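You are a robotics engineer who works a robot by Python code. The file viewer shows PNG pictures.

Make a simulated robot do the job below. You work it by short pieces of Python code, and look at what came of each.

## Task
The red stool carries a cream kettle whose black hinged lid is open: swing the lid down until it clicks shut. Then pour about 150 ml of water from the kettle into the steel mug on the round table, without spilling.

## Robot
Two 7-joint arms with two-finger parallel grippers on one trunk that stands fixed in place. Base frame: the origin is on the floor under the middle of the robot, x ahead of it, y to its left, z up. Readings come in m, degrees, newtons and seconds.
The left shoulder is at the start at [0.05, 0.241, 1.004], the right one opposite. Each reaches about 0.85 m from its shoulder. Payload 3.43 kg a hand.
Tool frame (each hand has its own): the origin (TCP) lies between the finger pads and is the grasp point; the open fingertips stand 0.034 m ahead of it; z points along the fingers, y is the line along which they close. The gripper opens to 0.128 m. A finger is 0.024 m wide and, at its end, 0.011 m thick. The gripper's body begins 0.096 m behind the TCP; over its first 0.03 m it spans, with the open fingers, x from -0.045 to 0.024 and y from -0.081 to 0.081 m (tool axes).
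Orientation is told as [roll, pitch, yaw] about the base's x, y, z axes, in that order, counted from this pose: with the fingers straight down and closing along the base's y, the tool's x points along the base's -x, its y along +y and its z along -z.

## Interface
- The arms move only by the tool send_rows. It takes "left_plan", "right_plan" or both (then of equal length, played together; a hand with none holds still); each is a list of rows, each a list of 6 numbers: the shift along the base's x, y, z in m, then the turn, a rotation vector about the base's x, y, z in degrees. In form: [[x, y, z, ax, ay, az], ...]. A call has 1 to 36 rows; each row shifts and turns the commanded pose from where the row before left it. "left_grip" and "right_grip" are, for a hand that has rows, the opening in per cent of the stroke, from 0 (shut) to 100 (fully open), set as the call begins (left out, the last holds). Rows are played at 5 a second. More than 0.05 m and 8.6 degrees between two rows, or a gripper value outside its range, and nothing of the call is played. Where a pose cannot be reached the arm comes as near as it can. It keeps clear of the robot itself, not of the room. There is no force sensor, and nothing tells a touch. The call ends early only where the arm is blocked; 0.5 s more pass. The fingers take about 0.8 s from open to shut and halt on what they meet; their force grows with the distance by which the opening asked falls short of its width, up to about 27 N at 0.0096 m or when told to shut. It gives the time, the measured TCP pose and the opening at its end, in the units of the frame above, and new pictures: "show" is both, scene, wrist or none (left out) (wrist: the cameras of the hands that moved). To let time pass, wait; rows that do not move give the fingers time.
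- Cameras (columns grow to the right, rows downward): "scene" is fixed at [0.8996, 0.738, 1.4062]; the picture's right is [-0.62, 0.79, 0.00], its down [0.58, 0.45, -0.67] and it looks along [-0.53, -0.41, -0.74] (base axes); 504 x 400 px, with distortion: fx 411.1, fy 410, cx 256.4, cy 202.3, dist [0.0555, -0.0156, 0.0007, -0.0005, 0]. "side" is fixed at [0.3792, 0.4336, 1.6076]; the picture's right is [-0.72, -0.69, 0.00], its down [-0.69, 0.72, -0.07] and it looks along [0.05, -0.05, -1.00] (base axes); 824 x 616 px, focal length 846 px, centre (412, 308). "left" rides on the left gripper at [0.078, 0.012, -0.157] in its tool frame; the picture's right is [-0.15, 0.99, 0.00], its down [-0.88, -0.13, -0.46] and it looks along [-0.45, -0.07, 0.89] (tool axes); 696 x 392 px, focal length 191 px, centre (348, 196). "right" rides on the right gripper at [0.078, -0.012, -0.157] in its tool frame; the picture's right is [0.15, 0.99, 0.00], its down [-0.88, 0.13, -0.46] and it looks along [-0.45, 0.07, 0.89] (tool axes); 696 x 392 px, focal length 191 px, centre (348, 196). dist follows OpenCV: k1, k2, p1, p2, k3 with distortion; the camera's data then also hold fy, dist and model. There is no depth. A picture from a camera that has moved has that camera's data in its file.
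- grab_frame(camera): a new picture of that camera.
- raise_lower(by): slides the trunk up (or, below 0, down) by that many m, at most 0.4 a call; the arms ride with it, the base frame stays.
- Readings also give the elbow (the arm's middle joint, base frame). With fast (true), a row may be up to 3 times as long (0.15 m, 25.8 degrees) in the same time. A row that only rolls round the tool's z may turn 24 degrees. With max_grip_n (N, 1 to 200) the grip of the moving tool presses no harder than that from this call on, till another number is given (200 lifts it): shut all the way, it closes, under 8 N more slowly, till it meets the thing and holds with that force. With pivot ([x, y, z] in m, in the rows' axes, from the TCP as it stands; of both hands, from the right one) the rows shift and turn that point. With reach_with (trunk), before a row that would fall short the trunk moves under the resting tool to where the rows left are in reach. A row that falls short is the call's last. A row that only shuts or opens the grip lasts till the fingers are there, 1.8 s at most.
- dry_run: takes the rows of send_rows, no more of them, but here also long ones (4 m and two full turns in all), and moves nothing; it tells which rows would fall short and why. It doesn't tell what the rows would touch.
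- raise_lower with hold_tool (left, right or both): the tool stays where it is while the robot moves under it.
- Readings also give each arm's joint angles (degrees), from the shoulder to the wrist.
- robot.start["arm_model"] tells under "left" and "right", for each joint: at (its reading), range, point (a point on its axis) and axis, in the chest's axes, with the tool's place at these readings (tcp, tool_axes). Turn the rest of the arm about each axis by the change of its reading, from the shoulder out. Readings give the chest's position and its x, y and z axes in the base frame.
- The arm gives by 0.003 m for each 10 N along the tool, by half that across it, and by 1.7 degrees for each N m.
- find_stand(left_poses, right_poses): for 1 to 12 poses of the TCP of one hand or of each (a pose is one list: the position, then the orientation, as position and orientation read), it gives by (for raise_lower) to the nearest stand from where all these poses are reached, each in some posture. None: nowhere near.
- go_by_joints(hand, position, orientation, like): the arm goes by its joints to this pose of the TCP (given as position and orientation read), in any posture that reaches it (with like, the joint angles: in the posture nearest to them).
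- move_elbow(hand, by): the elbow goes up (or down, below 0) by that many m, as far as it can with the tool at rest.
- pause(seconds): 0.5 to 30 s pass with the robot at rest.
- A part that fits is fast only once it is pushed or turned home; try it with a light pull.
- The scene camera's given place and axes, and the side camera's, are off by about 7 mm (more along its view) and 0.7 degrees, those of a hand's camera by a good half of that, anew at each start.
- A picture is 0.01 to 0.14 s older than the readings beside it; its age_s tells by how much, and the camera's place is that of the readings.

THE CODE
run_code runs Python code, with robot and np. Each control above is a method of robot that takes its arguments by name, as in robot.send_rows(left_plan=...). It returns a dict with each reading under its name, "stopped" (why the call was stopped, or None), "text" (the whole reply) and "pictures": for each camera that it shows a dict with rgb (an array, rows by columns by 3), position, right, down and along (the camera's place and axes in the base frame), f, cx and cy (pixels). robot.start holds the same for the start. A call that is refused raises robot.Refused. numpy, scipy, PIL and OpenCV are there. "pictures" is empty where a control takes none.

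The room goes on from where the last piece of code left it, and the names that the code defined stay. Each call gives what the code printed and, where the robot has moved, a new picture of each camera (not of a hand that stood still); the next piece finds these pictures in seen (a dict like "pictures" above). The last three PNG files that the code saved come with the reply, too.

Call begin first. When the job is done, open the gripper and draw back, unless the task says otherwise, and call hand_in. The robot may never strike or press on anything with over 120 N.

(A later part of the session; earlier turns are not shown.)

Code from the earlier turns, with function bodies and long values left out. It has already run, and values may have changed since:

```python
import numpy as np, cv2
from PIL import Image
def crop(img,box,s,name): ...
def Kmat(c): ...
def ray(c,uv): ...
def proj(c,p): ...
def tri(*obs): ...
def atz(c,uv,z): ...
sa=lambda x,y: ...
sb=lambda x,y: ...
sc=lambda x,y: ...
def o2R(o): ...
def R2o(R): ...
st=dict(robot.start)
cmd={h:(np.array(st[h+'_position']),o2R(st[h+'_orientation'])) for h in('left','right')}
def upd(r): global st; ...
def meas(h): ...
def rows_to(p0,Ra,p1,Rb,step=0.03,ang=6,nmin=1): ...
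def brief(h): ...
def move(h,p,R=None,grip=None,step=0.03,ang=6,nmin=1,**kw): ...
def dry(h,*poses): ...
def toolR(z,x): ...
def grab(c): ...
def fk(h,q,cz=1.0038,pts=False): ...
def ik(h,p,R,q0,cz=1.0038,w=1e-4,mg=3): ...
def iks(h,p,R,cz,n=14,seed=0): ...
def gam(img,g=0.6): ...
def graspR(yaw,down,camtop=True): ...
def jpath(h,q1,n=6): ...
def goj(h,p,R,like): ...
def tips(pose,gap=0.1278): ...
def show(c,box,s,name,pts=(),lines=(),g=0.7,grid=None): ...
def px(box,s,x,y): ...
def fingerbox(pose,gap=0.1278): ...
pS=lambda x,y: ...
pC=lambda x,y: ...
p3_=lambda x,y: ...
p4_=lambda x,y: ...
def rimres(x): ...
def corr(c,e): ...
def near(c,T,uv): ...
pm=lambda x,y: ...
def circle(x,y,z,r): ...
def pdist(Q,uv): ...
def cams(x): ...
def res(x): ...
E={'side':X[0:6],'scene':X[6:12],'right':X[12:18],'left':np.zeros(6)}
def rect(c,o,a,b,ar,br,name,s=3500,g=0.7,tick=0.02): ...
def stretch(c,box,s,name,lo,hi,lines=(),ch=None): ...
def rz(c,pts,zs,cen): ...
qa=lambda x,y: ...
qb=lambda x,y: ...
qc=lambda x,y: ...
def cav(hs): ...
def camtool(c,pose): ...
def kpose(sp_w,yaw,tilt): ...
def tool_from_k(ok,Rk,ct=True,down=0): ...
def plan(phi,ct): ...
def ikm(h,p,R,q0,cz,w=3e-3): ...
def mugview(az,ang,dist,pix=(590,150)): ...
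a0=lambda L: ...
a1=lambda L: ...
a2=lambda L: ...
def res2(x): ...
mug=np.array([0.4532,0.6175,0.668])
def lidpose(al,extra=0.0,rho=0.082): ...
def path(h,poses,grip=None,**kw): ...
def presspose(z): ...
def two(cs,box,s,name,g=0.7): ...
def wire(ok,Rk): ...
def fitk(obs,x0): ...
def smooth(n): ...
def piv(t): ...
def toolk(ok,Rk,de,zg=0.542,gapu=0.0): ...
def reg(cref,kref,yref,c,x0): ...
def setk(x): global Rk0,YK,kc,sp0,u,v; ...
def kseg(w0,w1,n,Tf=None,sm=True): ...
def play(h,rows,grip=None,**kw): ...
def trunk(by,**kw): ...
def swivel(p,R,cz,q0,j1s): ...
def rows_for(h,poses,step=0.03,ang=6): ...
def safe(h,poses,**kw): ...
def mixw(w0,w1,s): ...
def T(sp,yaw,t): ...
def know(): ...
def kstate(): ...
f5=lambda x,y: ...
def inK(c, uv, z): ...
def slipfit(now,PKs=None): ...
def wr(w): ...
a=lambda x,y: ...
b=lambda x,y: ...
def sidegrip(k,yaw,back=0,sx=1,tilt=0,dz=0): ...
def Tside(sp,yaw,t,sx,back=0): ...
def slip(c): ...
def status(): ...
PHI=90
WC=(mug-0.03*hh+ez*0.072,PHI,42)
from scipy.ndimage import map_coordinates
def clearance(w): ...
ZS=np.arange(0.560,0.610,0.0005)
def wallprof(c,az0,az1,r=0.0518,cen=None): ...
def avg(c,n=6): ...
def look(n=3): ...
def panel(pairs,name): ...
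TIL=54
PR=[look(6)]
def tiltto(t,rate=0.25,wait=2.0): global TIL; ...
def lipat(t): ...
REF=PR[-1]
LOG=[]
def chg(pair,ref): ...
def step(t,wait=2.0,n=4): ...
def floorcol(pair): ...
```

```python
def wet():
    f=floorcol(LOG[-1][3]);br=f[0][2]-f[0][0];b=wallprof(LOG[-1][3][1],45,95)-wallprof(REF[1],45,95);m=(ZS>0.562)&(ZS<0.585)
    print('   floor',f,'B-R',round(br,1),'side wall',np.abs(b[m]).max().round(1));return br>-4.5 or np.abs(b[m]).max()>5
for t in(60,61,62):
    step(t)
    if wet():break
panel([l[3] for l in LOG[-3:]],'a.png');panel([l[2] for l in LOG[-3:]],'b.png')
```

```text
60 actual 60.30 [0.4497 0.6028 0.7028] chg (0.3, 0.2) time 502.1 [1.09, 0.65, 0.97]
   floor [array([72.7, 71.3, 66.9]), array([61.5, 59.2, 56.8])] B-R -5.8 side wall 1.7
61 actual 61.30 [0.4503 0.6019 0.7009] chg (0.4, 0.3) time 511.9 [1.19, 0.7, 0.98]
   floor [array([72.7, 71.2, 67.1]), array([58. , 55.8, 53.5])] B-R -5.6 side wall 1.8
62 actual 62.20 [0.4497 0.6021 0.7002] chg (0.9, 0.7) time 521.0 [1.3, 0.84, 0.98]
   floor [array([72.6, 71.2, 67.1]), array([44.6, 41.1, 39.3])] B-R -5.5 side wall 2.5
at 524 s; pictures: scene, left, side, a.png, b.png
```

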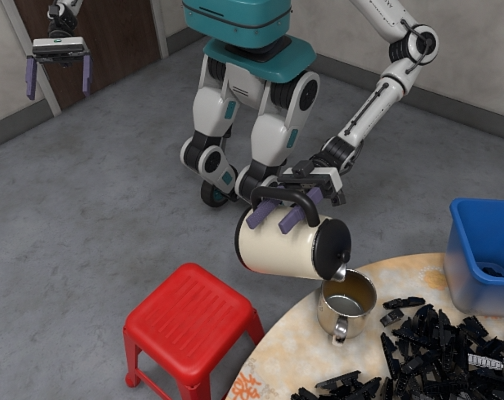

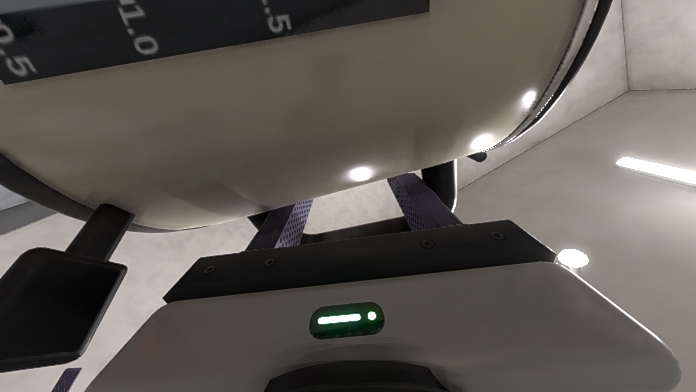

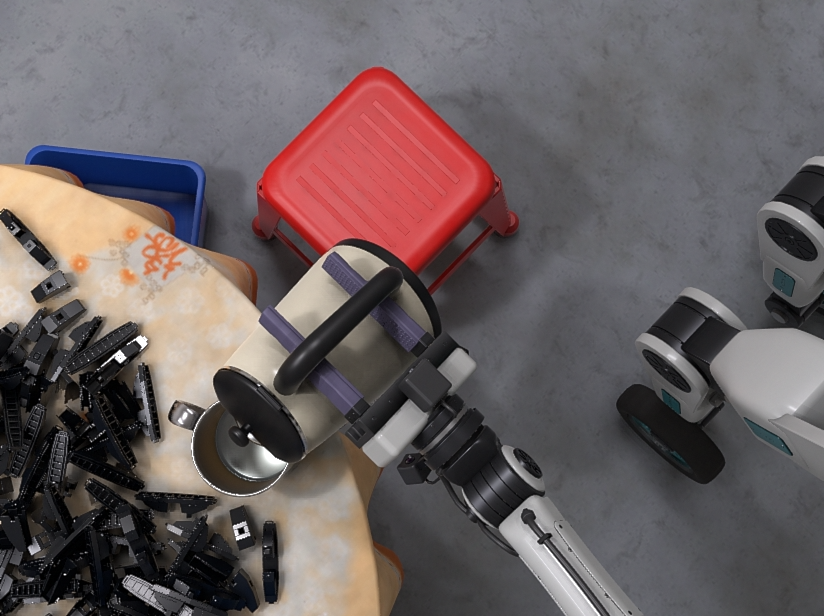

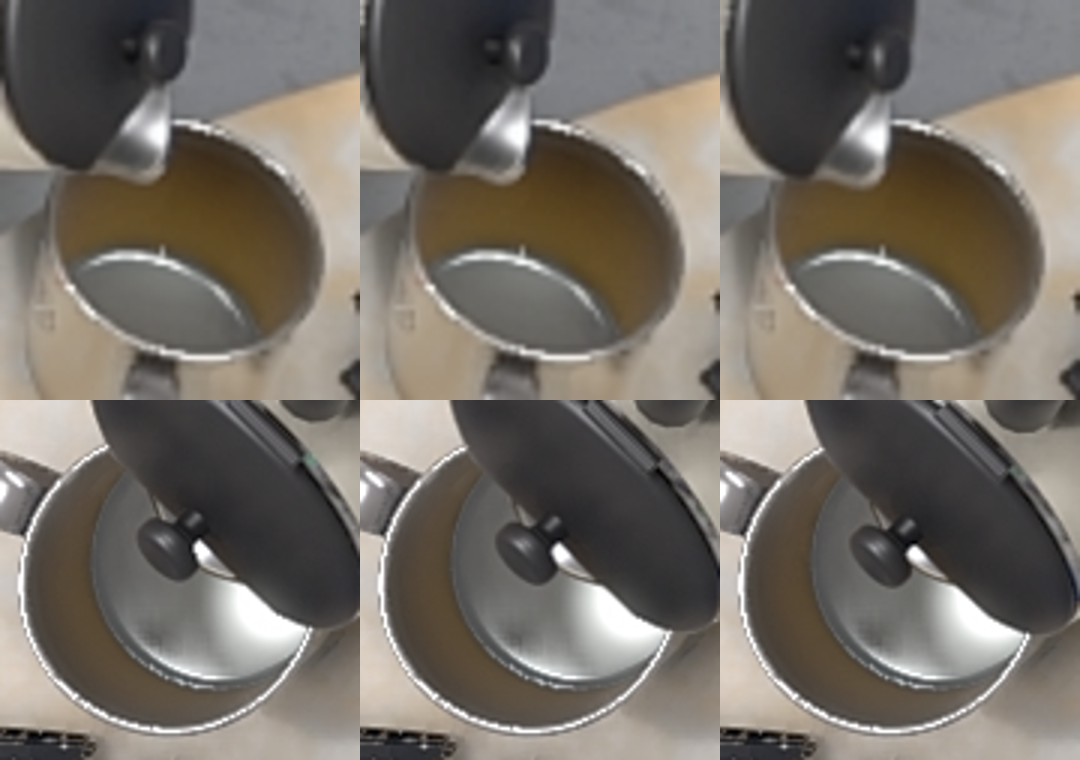

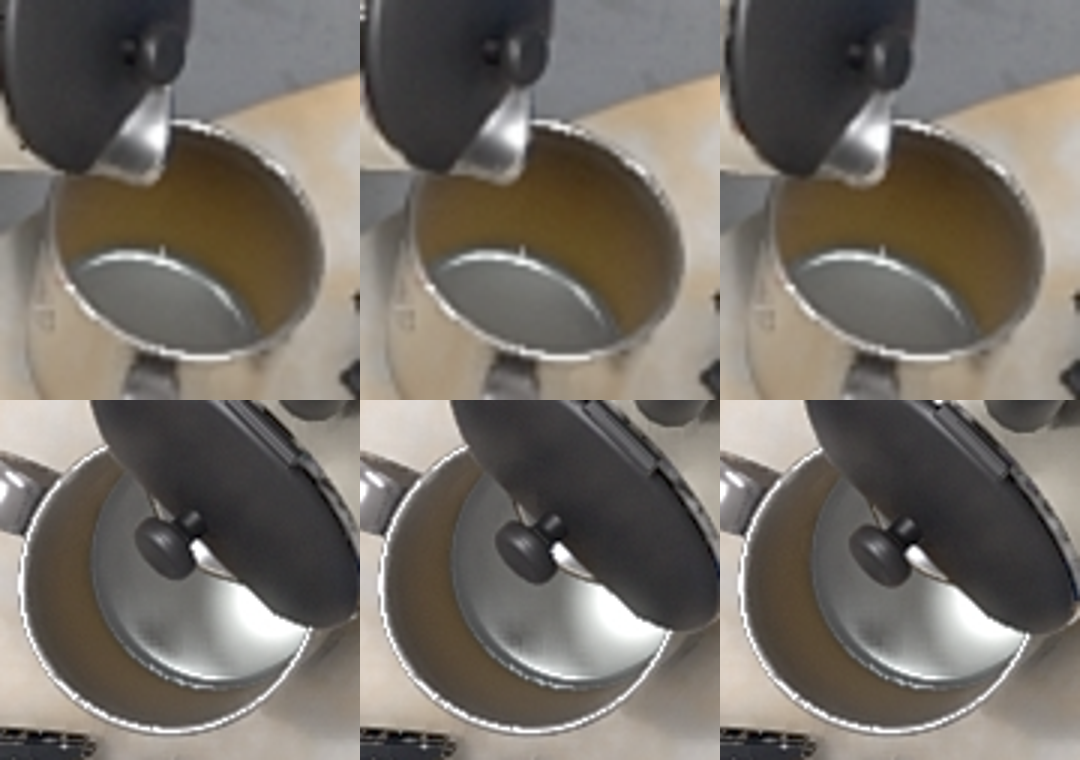

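```python
for t in(63,64,65):
    step(t)
    if wet():break
panel([l[3] for l in LOG[-3:]],'a.png');panel([l[2] for l in LOG[-3:]],'b.png')
```

```text
63 actual 63.50 [0.4503 0.6021 0.6985] chg (0.7, 0.3) time 533.4 [1.57, 1.04, 0.98]
   floor [array([72.8, 71.4, 67.2]), array([46.7, 43.7, 42.3])] B-R -5.6 side wall 2.3
64 actual 64.30 [0.4513 0.601  0.699 ] chg (0.3, 0.4) time 541.2 [1.46, 1.06, 0.97]
   floor [array([72.7, 71.2, 67. ]), array([40.1, 36.8, 35.5])] B-R -5.7 side wall 2.4
65 actual 65.30 [0.4507 0.6034 0.6981] chg (0.8, 0.4) time 548.1 [1.59, 1.34, 0.96]
   floor [array([72.9, 71.3, 67.2]), array([37.8, 35. , 34.5])] B-R -5.7 side wall 2.5
at 550 s; pictures: scene, left, side, a.png, b.png
```

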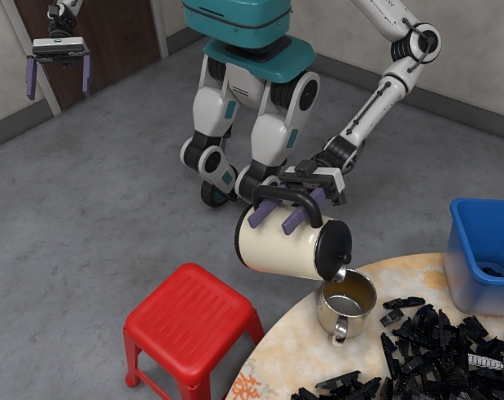

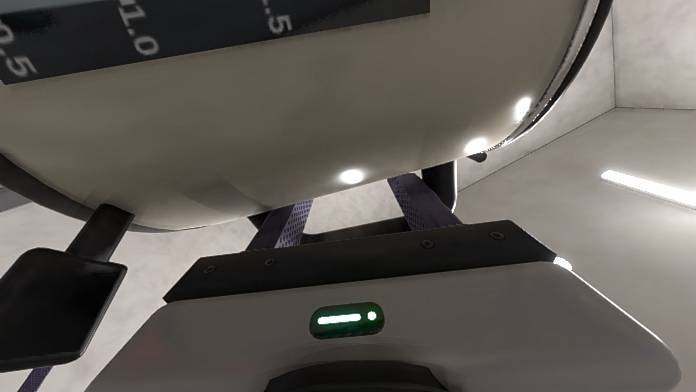

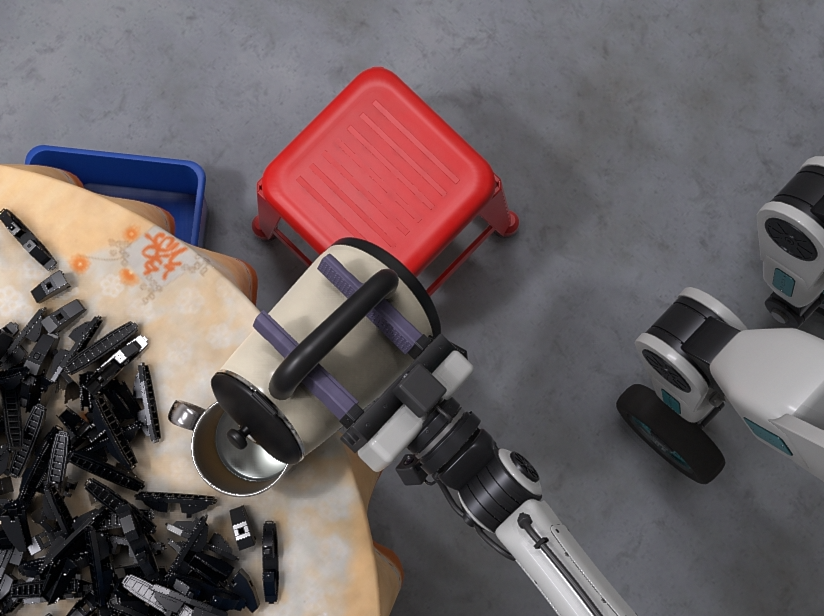

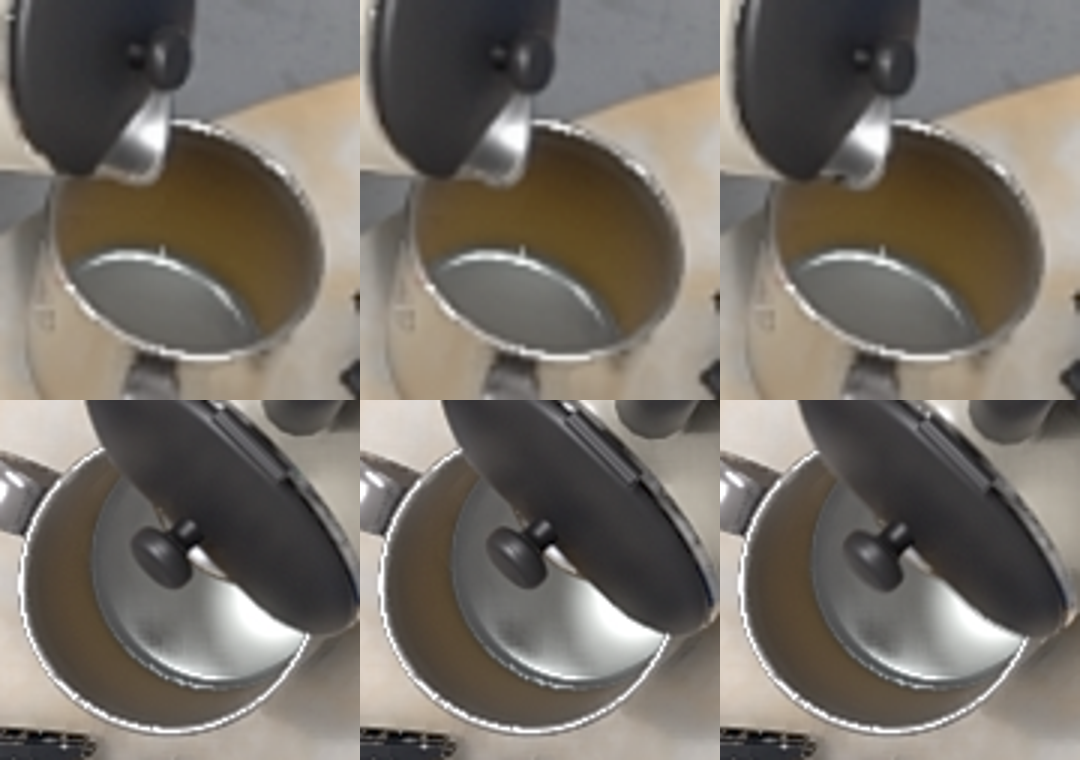

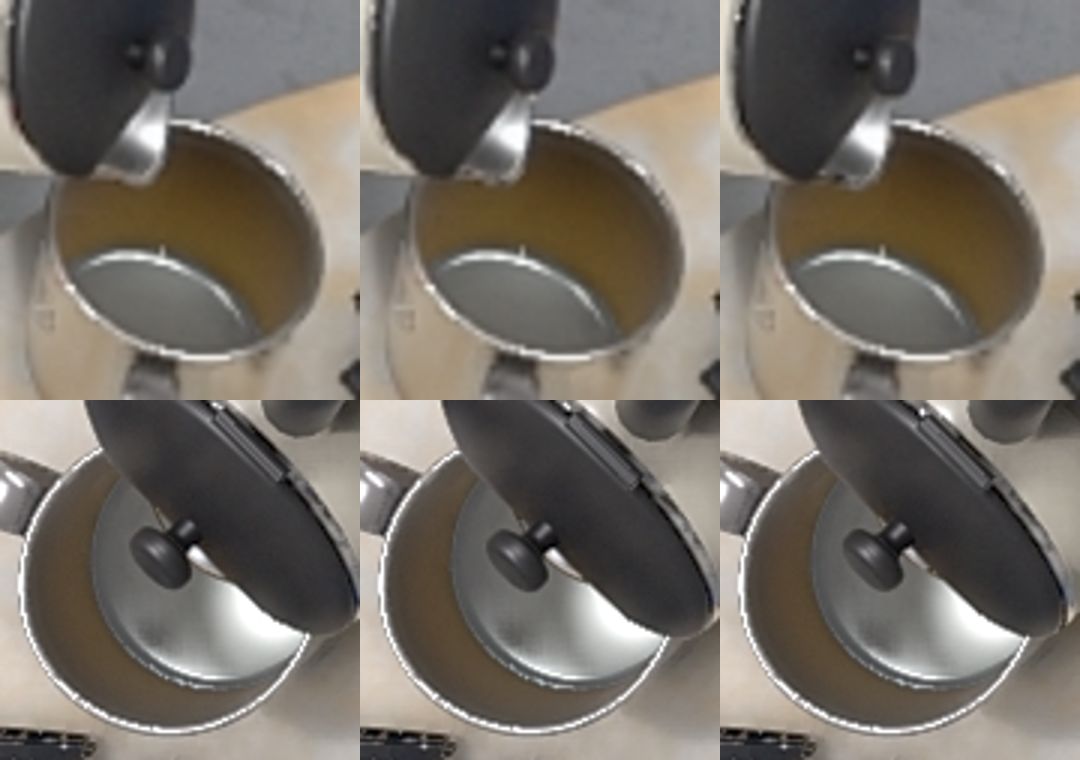

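```python
def lipat(t): return mug+np.array([-0.002,np.interp(t,[60,65],[-0.014,-0.007]),np.interp(t,[50,56,62,66,72],[0.05,0.042,0.036,0.034,0.031])])
print([(t,clearance((lipat(t)-[0,0.004,0.003],PHI,t))) for t in(62,65,68,72,76)])
p0=cmd['left'][0];p1,R1=T(lipat(TIL),PHI,TIL)
path('left',[(p0+(p1-p0)*s,R1) for s in smooth(10)])
for t in(66,67,68):
    step(t)
    if wet():break
panel([l[3] for l in LOG[-3:]],'a.png');panel([l[2] for l in LOG[-3:]],'b.png')
```

```text
[(62, 0.0126), (65, 0.0124), (68, 0.0137), (72, 0.0152), (76, 0.0186)]
left t 555.4 [0.4774, 0.4633, 0.8147] [90.2, -63.6, -90.2] gap 0.077 q [-27.0, 51.8, -4.9, 95.0, 64.3, 28.7, -41.0] elb [-0.021, 0.4828, 0.9649] chest 1.1479 stop None
66 actual 66.50 [0.4517 0.6098 0.699 ] chg (0.5, 1.7) time 561.4 [1.89, 1.52, 0.96]
   floor [array([72.5, 71.2, 67. ]), array([47.5, 45.5, 44.3])] B-R -5.5 side wall 3.4
67 actual 67.10 [0.4498 0.6088 0.6998] chg (0.2, 0.3) time 569.9 [2.01, 1.57, 0.97]
   floor [array([72.3, 71.1, 67. ]), array([50.3, 48.4, 47.1])] B-R -5.3 side wall 3.6
68 actual 68.10 [0.4507 0.6096 0.6984] chg (19.8, 2.3) time 580.0 [2.15, 1.69, 0.98]
   floor [array([80.2, 76.3, 71.1]), array([49. , 47. , 45.8])] B-R -9.1 side wall 3.8
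at 583 s; pictures: scene, left, side, a.png, b.png
```

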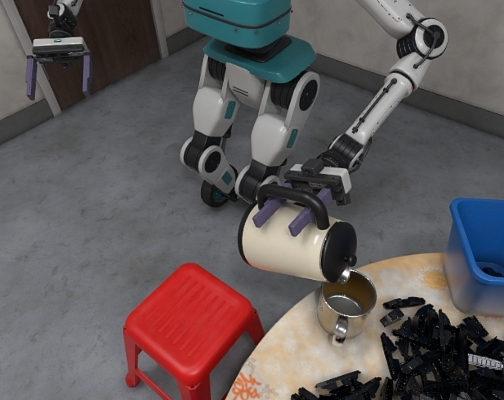

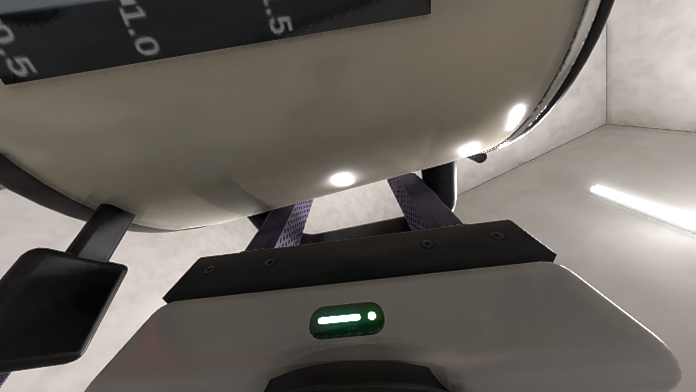

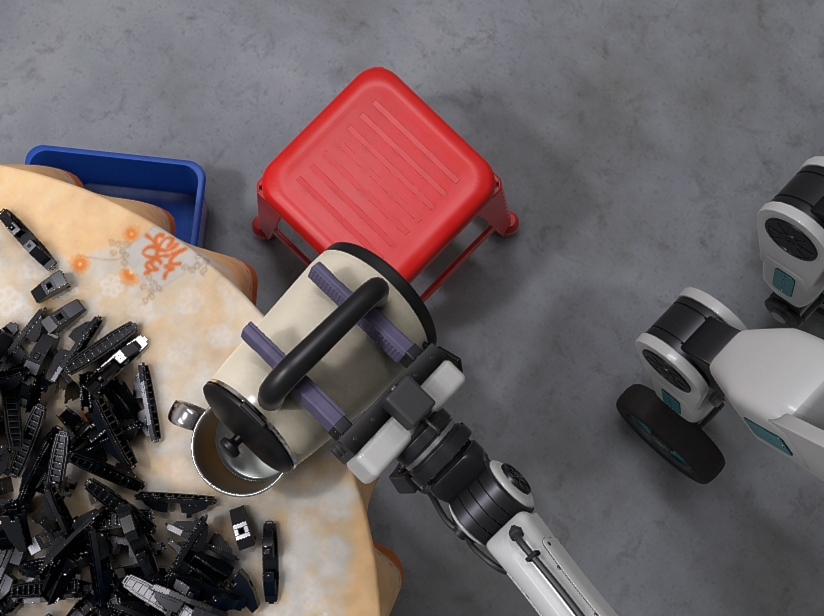

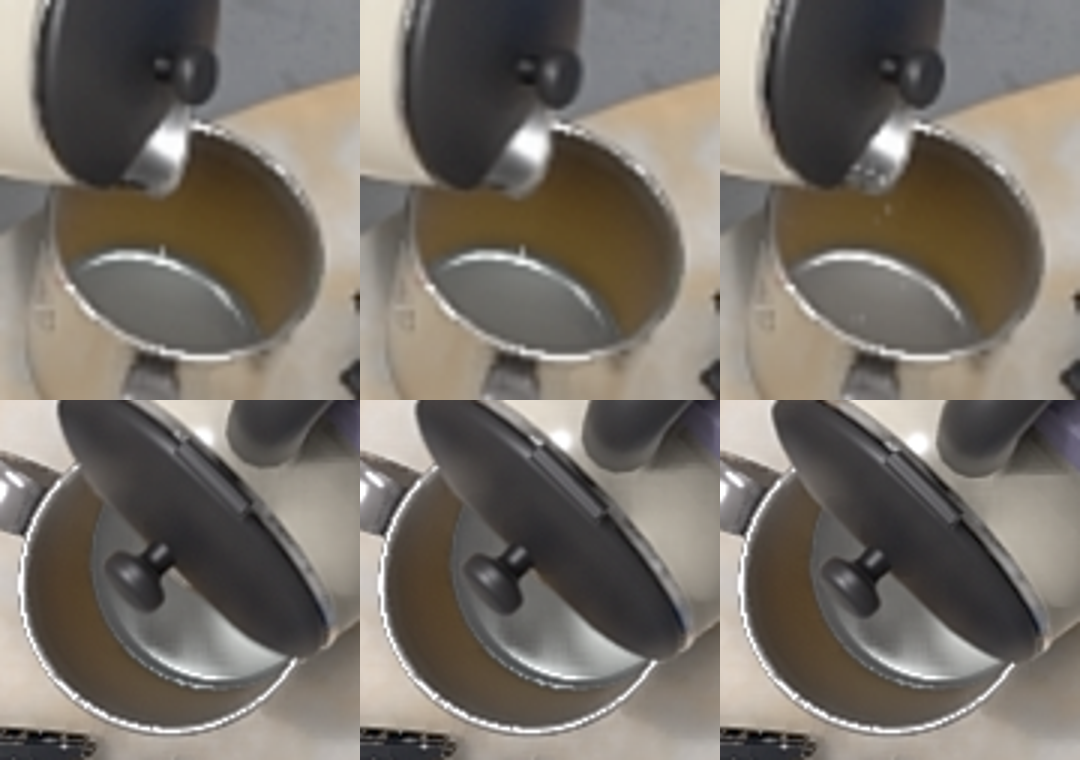

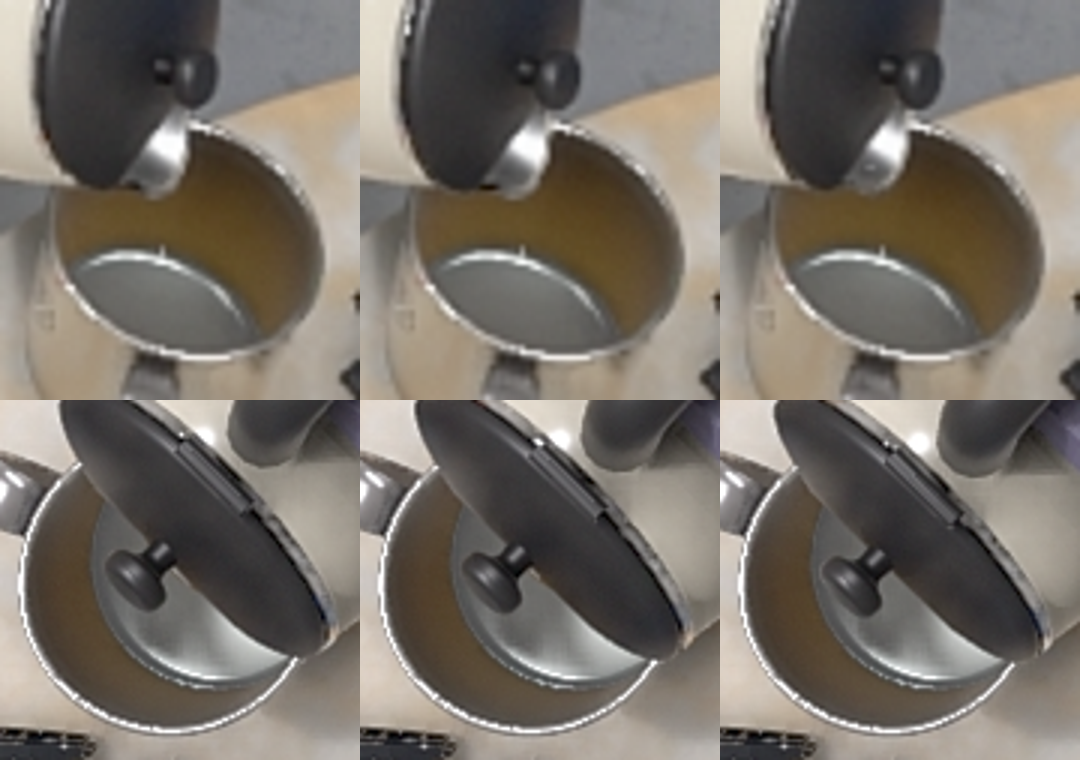

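```python
DRY=LOG[-2][3]
step(69,wait=4,n=5)
def dpanel(pairs,name,ref=None,gain=6):
    ref=ref or DRY
    def dd(c,r,box,sz): return np.array(Image.fromarray(np.clip(128+gain*(c['rgbf']-r['rgbf']),0,255).astype(np.uint8)).crop(box).resize(sz,Image.BICUBIC))
    a=np.hstack([dd(c,ref[0],(318,265,380,320),(434,385)) for c,s in pairs]);b=np.hstack([dd(s,ref[1],(185,400,293,502),(434,410)) for c,s in pairs])
    Image.fromarray(np.vstack([a,b])).save(name)
panel([LOG[-2][3],LOG[-1][2],LOG[-1][3]],'a.png');dpanel([LOG[-2][3],LOG[-1][3]],'b.png')
```

```text
69 actual 69.00 [0.4517 0.6104 0.6989] chg (5.8, 4.9) time 593.4 [2.4, 1.78, 0.97]
at 597 s; pictures: scene, side, a.png, b.png
```

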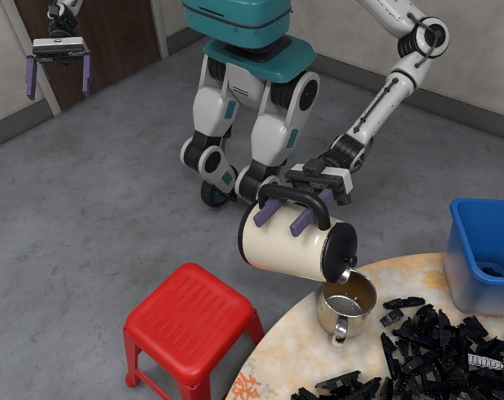

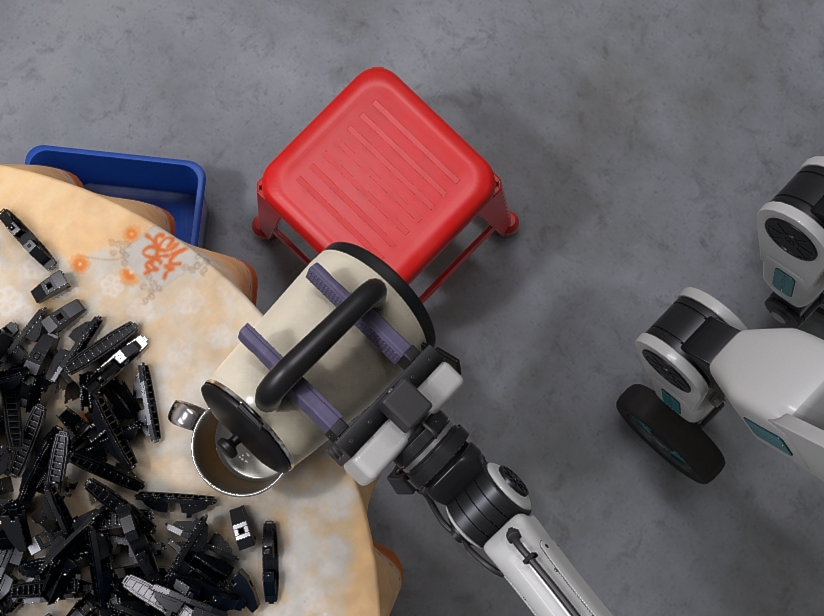

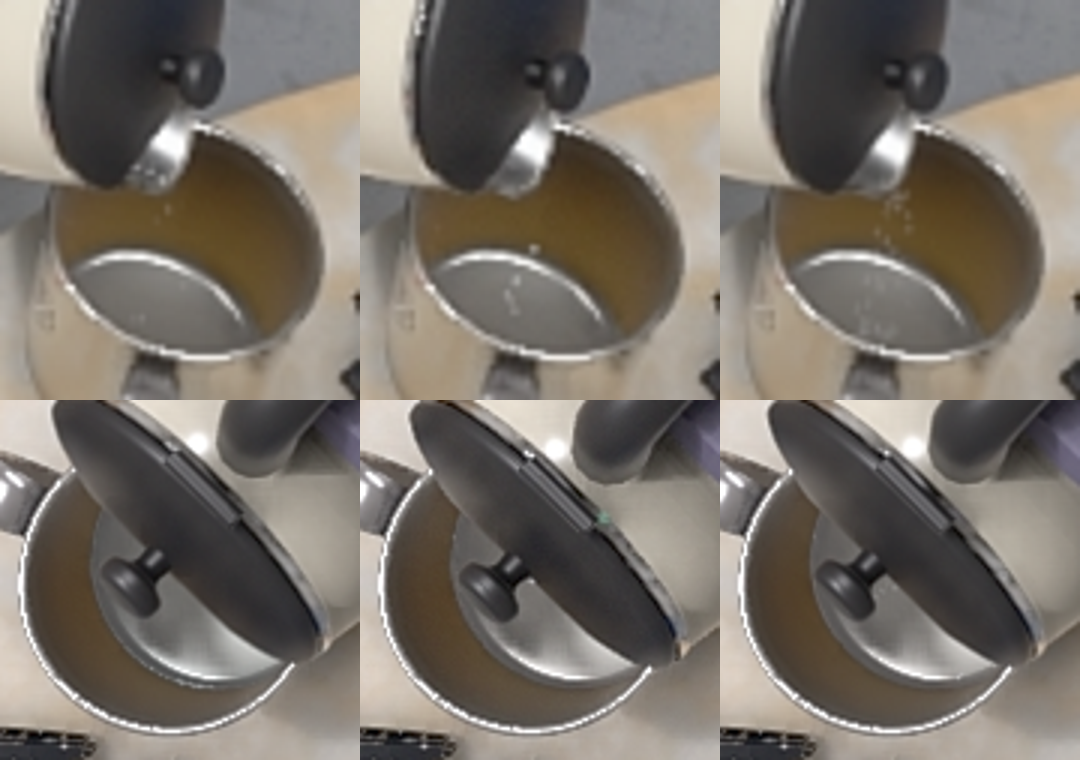

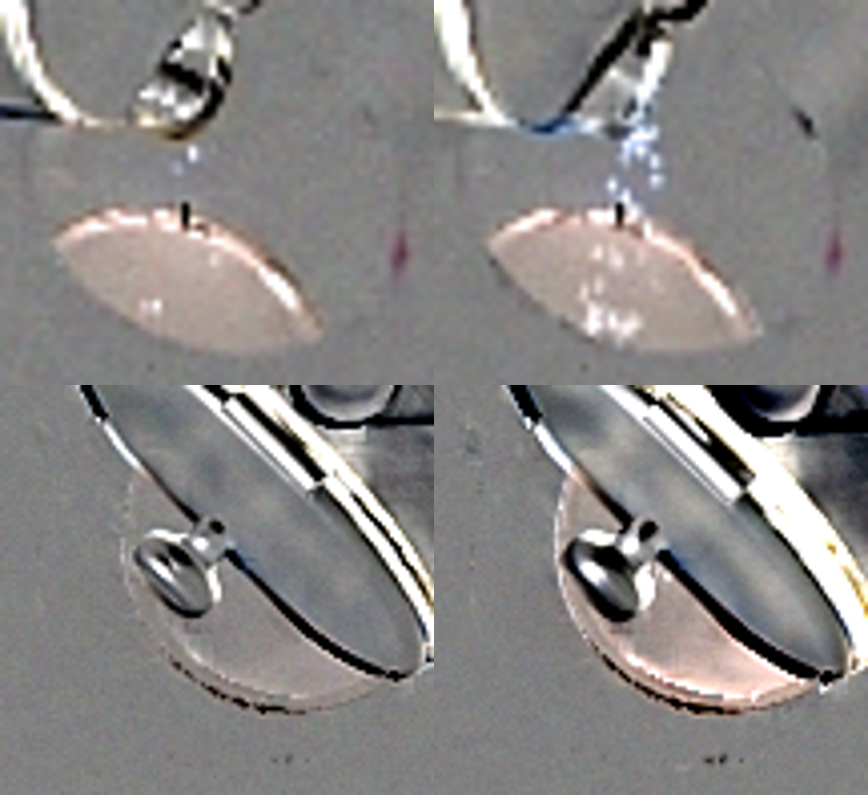

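```python
step(69.01,wait=4.0,n=3)
panel([l[3] for l in LOG[-4:]],'p.png');dpanel([l[3] for l in LOG[-3:]],'d.png')
np.set_printoptions(precision=1,suppress=True,linewidth=200)
print(ZS*1000)
for l in LOG[-3:]:
    print(l[0],'scene',(wallprof(l[3][0],165,200)-wallprof(DRY[0],165,200)).mean(1))
    print(l[0],'side',(wallprof(l[3][1],45,95)-wallprof(DRY[1],45,95)).mean(1))
np.set_printoptions(precision=4)
```

```text
69.01 actual 69.10 [0.4526 0.6109 0.6982] chg (5.2, 3.8) time 606.6 [2.64, 1.96, 0.98]
[560.  560.5 561.  561.5 562.  562.5 563.  563.5 564.  564.5 565.  565.5 566.  566.5 567.  567.5 568.  568.5 569.  569.5 570.  570.5 571.  571.5 572.  572.5 573.  573.5 574.  574.5 575.  575.5 576.
 576.5 577.  577.5 578.  578.5 579.  579.5 580.  580.5 581.  581.5 582.  582.5 583.  583.5 584.  584.5 585.  585.5 586.  586.5 587.  587.5 588.  588.5 589.  589.5 590.  590.5 591.  591.5 592.  592.5
 593.  593.5 594.  594.5 595.  595.5 596.  596.5 597.  597.5 598.  598.5 599.  599.5 600.  600.5 601.  601.5 602.  602.5 603.  603.5 604.  604.5 605.  605.5 606.  606.5 607.  607.5 608.  608.5 609.
 609.5]
68 scene [17.6 17.9 17.9 17.6 16.9 15.8 14.5 13.1 11.7 10.3  9.1  8.1  7.3  6.5  5.9  5.3  4.6  3.8  3.   2.2  1.4  0.6 -0.  -0.5 -0.7 -0.7 -0.7 -0.5 -0.3 -0.1  0.2  0.4  0.6  0.7  0.9  1.   1.   1.   1.
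  1.   1.   1.   0.9  0.9  0.9  0.8  0.8  0.8  0.8  0.8  0.8  0.8  0.8  0.8  0.8  0.8  0.8  0.9  0.9  0.9  1.   1.   1.   1.   1.   1.   1.   0.9  0.9  0.8  0.8  0.7  0.6  0.6  0.6  0.5  0.5  0.5
  0.5  0.4  0.4  0.4  0.4  0.4  0.4  0.4  0.4  0.4  0.4  0.5  0.5  0.5  0.5  0.5  0.6  0.6  0.6  0.7  0.7  0.7]
68 side [ 0.8  0.9  1.   1.1  1.2  1.3  1.4  1.5  1.5  1.6  1.6  1.6  1.6  1.6  1.5  1.5  1.5  1.5  1.5  1.6  1.5  1.5  1.5  1.5  1.4  1.4  1.3  1.1  0.9  0.7  0.5  0.3  0.1 -0.1 -0.2 -0.3 -0.3 -0.3 -0.3
 -0.2 -0.1 -0.1 -0.   0.   0.1  0.1  0.1  0.2  0.2  0.2  0.2  0.1  0.1  0.1  0.1  0.   0.  -0.  -0.  -0.1 -0.1 -0.1 -0.1 -0.1 -0.2 -0.2 -0.2 -0.2 -0.2 -0.2 -0.2 -0.2 -0.2 -0.2 -0.2 -0.2 -0.2 -0.1
 -0.1 -0.1 -0.1 -0.1 -0.1 -0.1 -0.1 -0.1 -0.1 -0.2 -0.2 -0.2 -0.2 -0.2 -0.2 -0.2 -0.2 -0.2 -0.2 -0.2 -0.2 -0.2]
69 scene [11.4 11.9 12.4 12.8 13.1 13.3 13.3 13.3 13.1 12.8 12.4 11.9 11.3 10.7 10.1  9.3  8.4  7.6  6.8  6.   5.4  4.9  4.5  4.3  4.2  4.2  4.2  4.1  4.   3.9  3.7  3.5  3.3  3.2  3.1  3.   2.9  2.7  2.6
  2.5  2.3  2.1  1.9  1.7  1.5  1.4  1.3  1.2  1.1  1.   1.   0.9  0.8  0.8  0.8  0.8  0.8  0.8  0.9  1.   1.1  1.2  1.3  1.5  1.6  1.7  1.8  1.9  2.   2.1  2.2  2.3  2.3  2.4  2.3  2.2  2.1  1.9
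  1.6  1.4  1.2  1.1  1.   1.   1.1  1.3  1.5  1.7  1.9  2.1  2.3  2.4  2.5  2.6  2.7  2.8  2.9  2.9  2.9  2.9]
69 side [ 0.1  0.4  0.8  1.2  1.7  2.1  2.4  2.8  3.2  3.5  3.8  4.1  4.4  4.6  4.7  4.8  4.9  5.   5.   4.9  4.9  4.9  4.9  4.9  4.9  4.8  4.7  4.6  4.2  3.9  3.5  3.1  2.5  2.   1.5  1.   0.7  0.4  0.1
 -0.  -0.2 -0.3 -0.3 -0.4 -0.4 -0.3 -0.3 -0.3 -0.3 -0.3 -0.3 -0.3 -0.3 -0.3 -0.3 -0.2 -0.2 -0.2 -0.2 -0.2 -0.2 -0.2 -0.3 -0.3 -0.3 -0.3 -0.3 -0.3 -0.3 -0.3 -0.3 -0.3 -0.3 -0.3 -0.3 -0.3 -0.3 -0.3
 -0.3 -0.3 -0.4 -0.4 -0.4 -0.4 -0.4 -0.4 -0.4 -0.4 -0.4 -0.4 -0.4 -0.4 -0.4 -0.4 -0.4 -0.4 -0.4 -0.4 -0.4 -0.4]
69.01 scene [ 6.3  6.6  7.2  8.1  9.1 10.3 11.6 13.  14.2 15.1 15.7 16.  16.  15.6 14.8 13.7 12.5 11.3 10.2  9.1  8.2  7.4  6.7  6.2  5.8  5.4  4.9  4.4  4.   3.5  3.   2.5  2.1  1.8  1.5  1.3  1.1  1.   0.9
  0.9  0.8  0.8  0.8  0.8  0.7  0.7  0.7  0.7  0.7  0.7  0.7  0.7  0.7  0.8  0.8  0.9  0.9  1.   1.1  1.3  1.5  1.7  1.9  2.1  2.4  2.6  2.8  2.9  3.1  3.2  3.3  3.4  3.5  3.5  3.4  3.2  2.9  2.5
  2.2  1.8  1.4  1.1  0.9  0.7  0.6  0.5  0.5  0.4  0.4  0.4  0.5  0.5  0.5  0.5  0.6  0.6  0.6  0.6  0.6  0.6]
69.01 side [ 0.4  0.7  1.   1.4  1.7  2.   2.3  2.5  2.7  2.8  2.9  2.9  2.8  2.7  2.5  2.4  2.2  2.1  2.   1.9  1.9  2.   2.2  2.6  3.2  3.7  4.2  4.7  5.   5.2  5.3  5.2  4.9  4.4  3.9  3.3  2.7  2.1  1.6
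  1.2  0.8  0.5  0.3  0.1  0.  -0.1 -0.1 -0.1 -0.1 -0.1 -0.1 -0.1 -0.  -0.   0.   0.   0.   0.   0.  -0.  -0.  -0.1 -0.1 -0.2 -0.2 -0.2 -0.2 -0.3 -0.3 -0.3 -0.3 -0.3 -0.3 -0.2 -0.2 -0.2 -0.2 -0.2
 -0.2 -0.2 -0.2 -0.2 -0.2 -0.2 -0.2 -0.3 -0.3 -0.3 -0.3 -0.3 -0.3 -0.2 -0.2 -0.2 -0.2 -0.2 -0.2 -0.2 -0.2 -0.2]
at 608 s; pictures: scene, side, p.png, d.png
```

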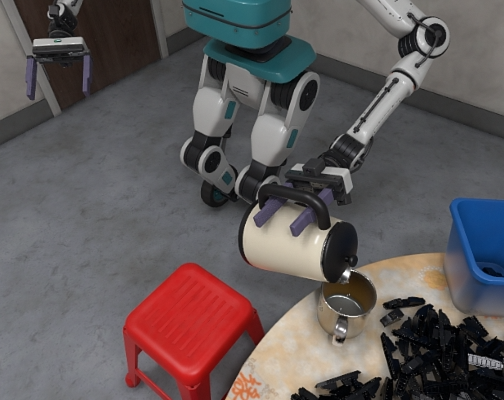

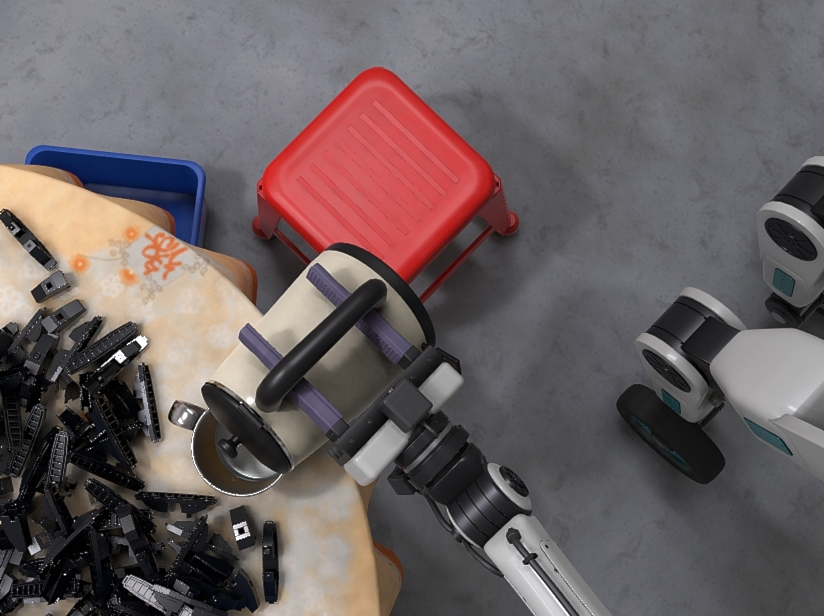

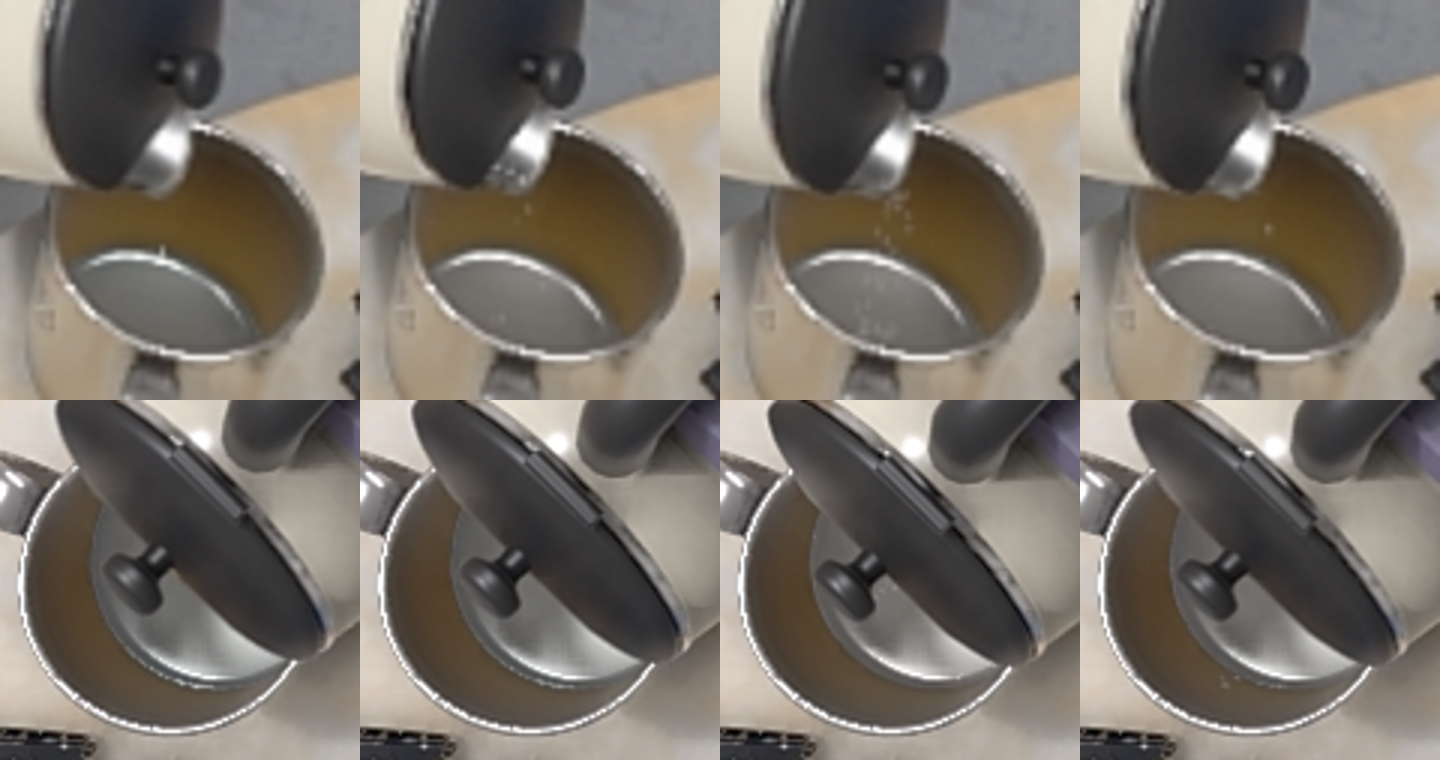

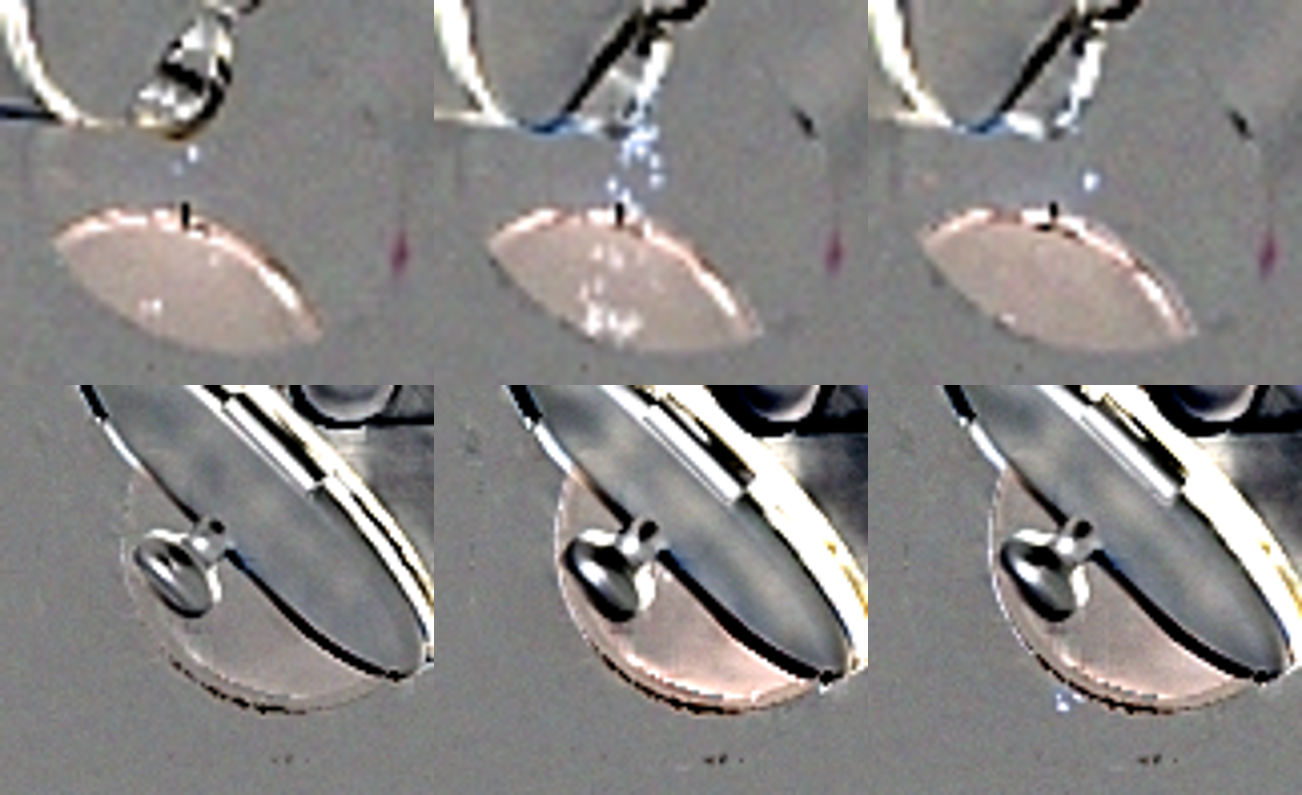

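```python
def prof(k=3):
    np.set_printoptions(precision=1,suppress=True,linewidth=250)
    print('z    ',ZS[10:80:2]*1000)
    for l in LOG[-k:]:
        print(l[0],'scene',(wallprof(l[3][0],165,200)-wallprof(DRY[0],165,200)).mean(1)[10:80:2])
    for l in LOG[-k:]:
        print(l[0],'side',(wallprof(l[3][1],45,95)-wallprof(DRY[1],45,95)).mean(1)[10:80:2])
    np.set_printoptions(precision=4)
step(70,wait=6.0,n=3)
panel([LOG[-2][3],LOG[-1][2],LOG[-1][3]],'p.png');dpanel([l[3] for l in LOG[-3:]],'d.png')
prof(4)
```

```text
70 actual 70.00 [0.4512 0.6084 0.6989] chg (22.7, 6.5) time 621.3 [2.96, 2.02, 0.99]
z     [565. 566. 567. 568. 569. 570. 571. 572. 573. 574. 575. 576. 577. 578. 579. 580. 581. 582. 583. 584. 585. 586. 587. 588. 589. 590. 591. 592. 593. 594. 595. 596. 597. 598. 599.]
68 scene [ 9.1  7.3  5.9  4.6  3.   1.4 -0.  -0.7 -0.7 -0.3  0.2  0.6  0.9  1.   1.   1.   0.9  0.9  0.8  0.8  0.8  0.8  0.8  0.8  0.9  1.   1.   1.   1.   0.9  0.8  0.6  0.6  0.5  0.5]
69 scene [12.4 11.3 10.1  8.4  6.8  5.4  4.5  4.2  4.2  4.   3.7  3.3  3.1  2.9  2.6  2.3  1.9  1.5  1.3  1.1  1.   0.8  0.8  0.8  0.9  1.1  1.3  1.6  1.8  2.   2.2  2.3  2.3  2.1  1.6]
69.01 scene [15.7 16.  14.8 12.5 10.2  8.2  6.7  5.8  4.9  4.   3.   2.1  1.5  1.1  0.9  0.8  0.8  0.7  0.7  0.7  0.7  0.7  0.8  0.9  1.1  1.5  1.9  2.4  2.8  3.1  3.3  3.5  3.4  2.9  2.2]
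70 scene [10.6 15.7 17.4 15.8 13.1 10.6  8.9  8.6  8.8  8.8  8.1  6.8  5.2  3.5  2.1  1.1  0.5  0.3  0.2  0.3  0.4  0.5  0.5  0.5  0.5  0.5  0.5  0.5  0.5  0.5  0.4  0.4  0.4  0.3  0.3]
68 side [ 1.6  1.6  1.5  1.5  1.5  1.5  1.5  1.4  1.3  0.9  0.5  0.1 -0.2 -0.3 -0.3 -0.1 -0.   0.1  0.1  0.2  0.2  0.1  0.1  0.  -0.  -0.1 -0.1 -0.2 -0.2 -0.2 -0.2 -0.2 -0.2 -0.2 -0.1]
69 side [ 3.8  4.4  4.7  4.9  5.   4.9  4.9  4.9  4.7  4.2  3.5  2.5  1.5  0.7  0.1 -0.2 -0.3 -0.4 -0.3 -0.3 -0.3 -0.3 -0.3 -0.2 -0.2 -0.2 -0.3 -0.3 -0.3 -0.3 -0.3 -0.3 -0.3 -0.3 -0.3]
69.01 side [ 2.9  2.8  2.5  2.2  2.   1.9  2.2  3.2  4.2  5.   5.3  4.9  3.9  2.7  1.6  0.8  0.3  0.  -0.1 -0.1 -0.1 -0.   0.   0.   0.  -0.  -0.1 -0.2 -0.2 -0.3 -0.3 -0.3 -0.2 -0.2 -0.2]
70 side [ 1.7  1.3  0.6 -0.1 -0.9 -1.7 -2.  -1.7 -0.5  1.   2.9  4.3  5.1  5.2  4.6  3.6  2.4  1.4  0.7  0.3 -0.  -0.1 -0.2 -0.2 -0.2 -0.2 -0.2 -0.3 -0.3 -0.3 -0.3 -0.3 -0.3 -0.3 -0.4]
at 623 s; pictures: scene, side, p.png, d.png
```

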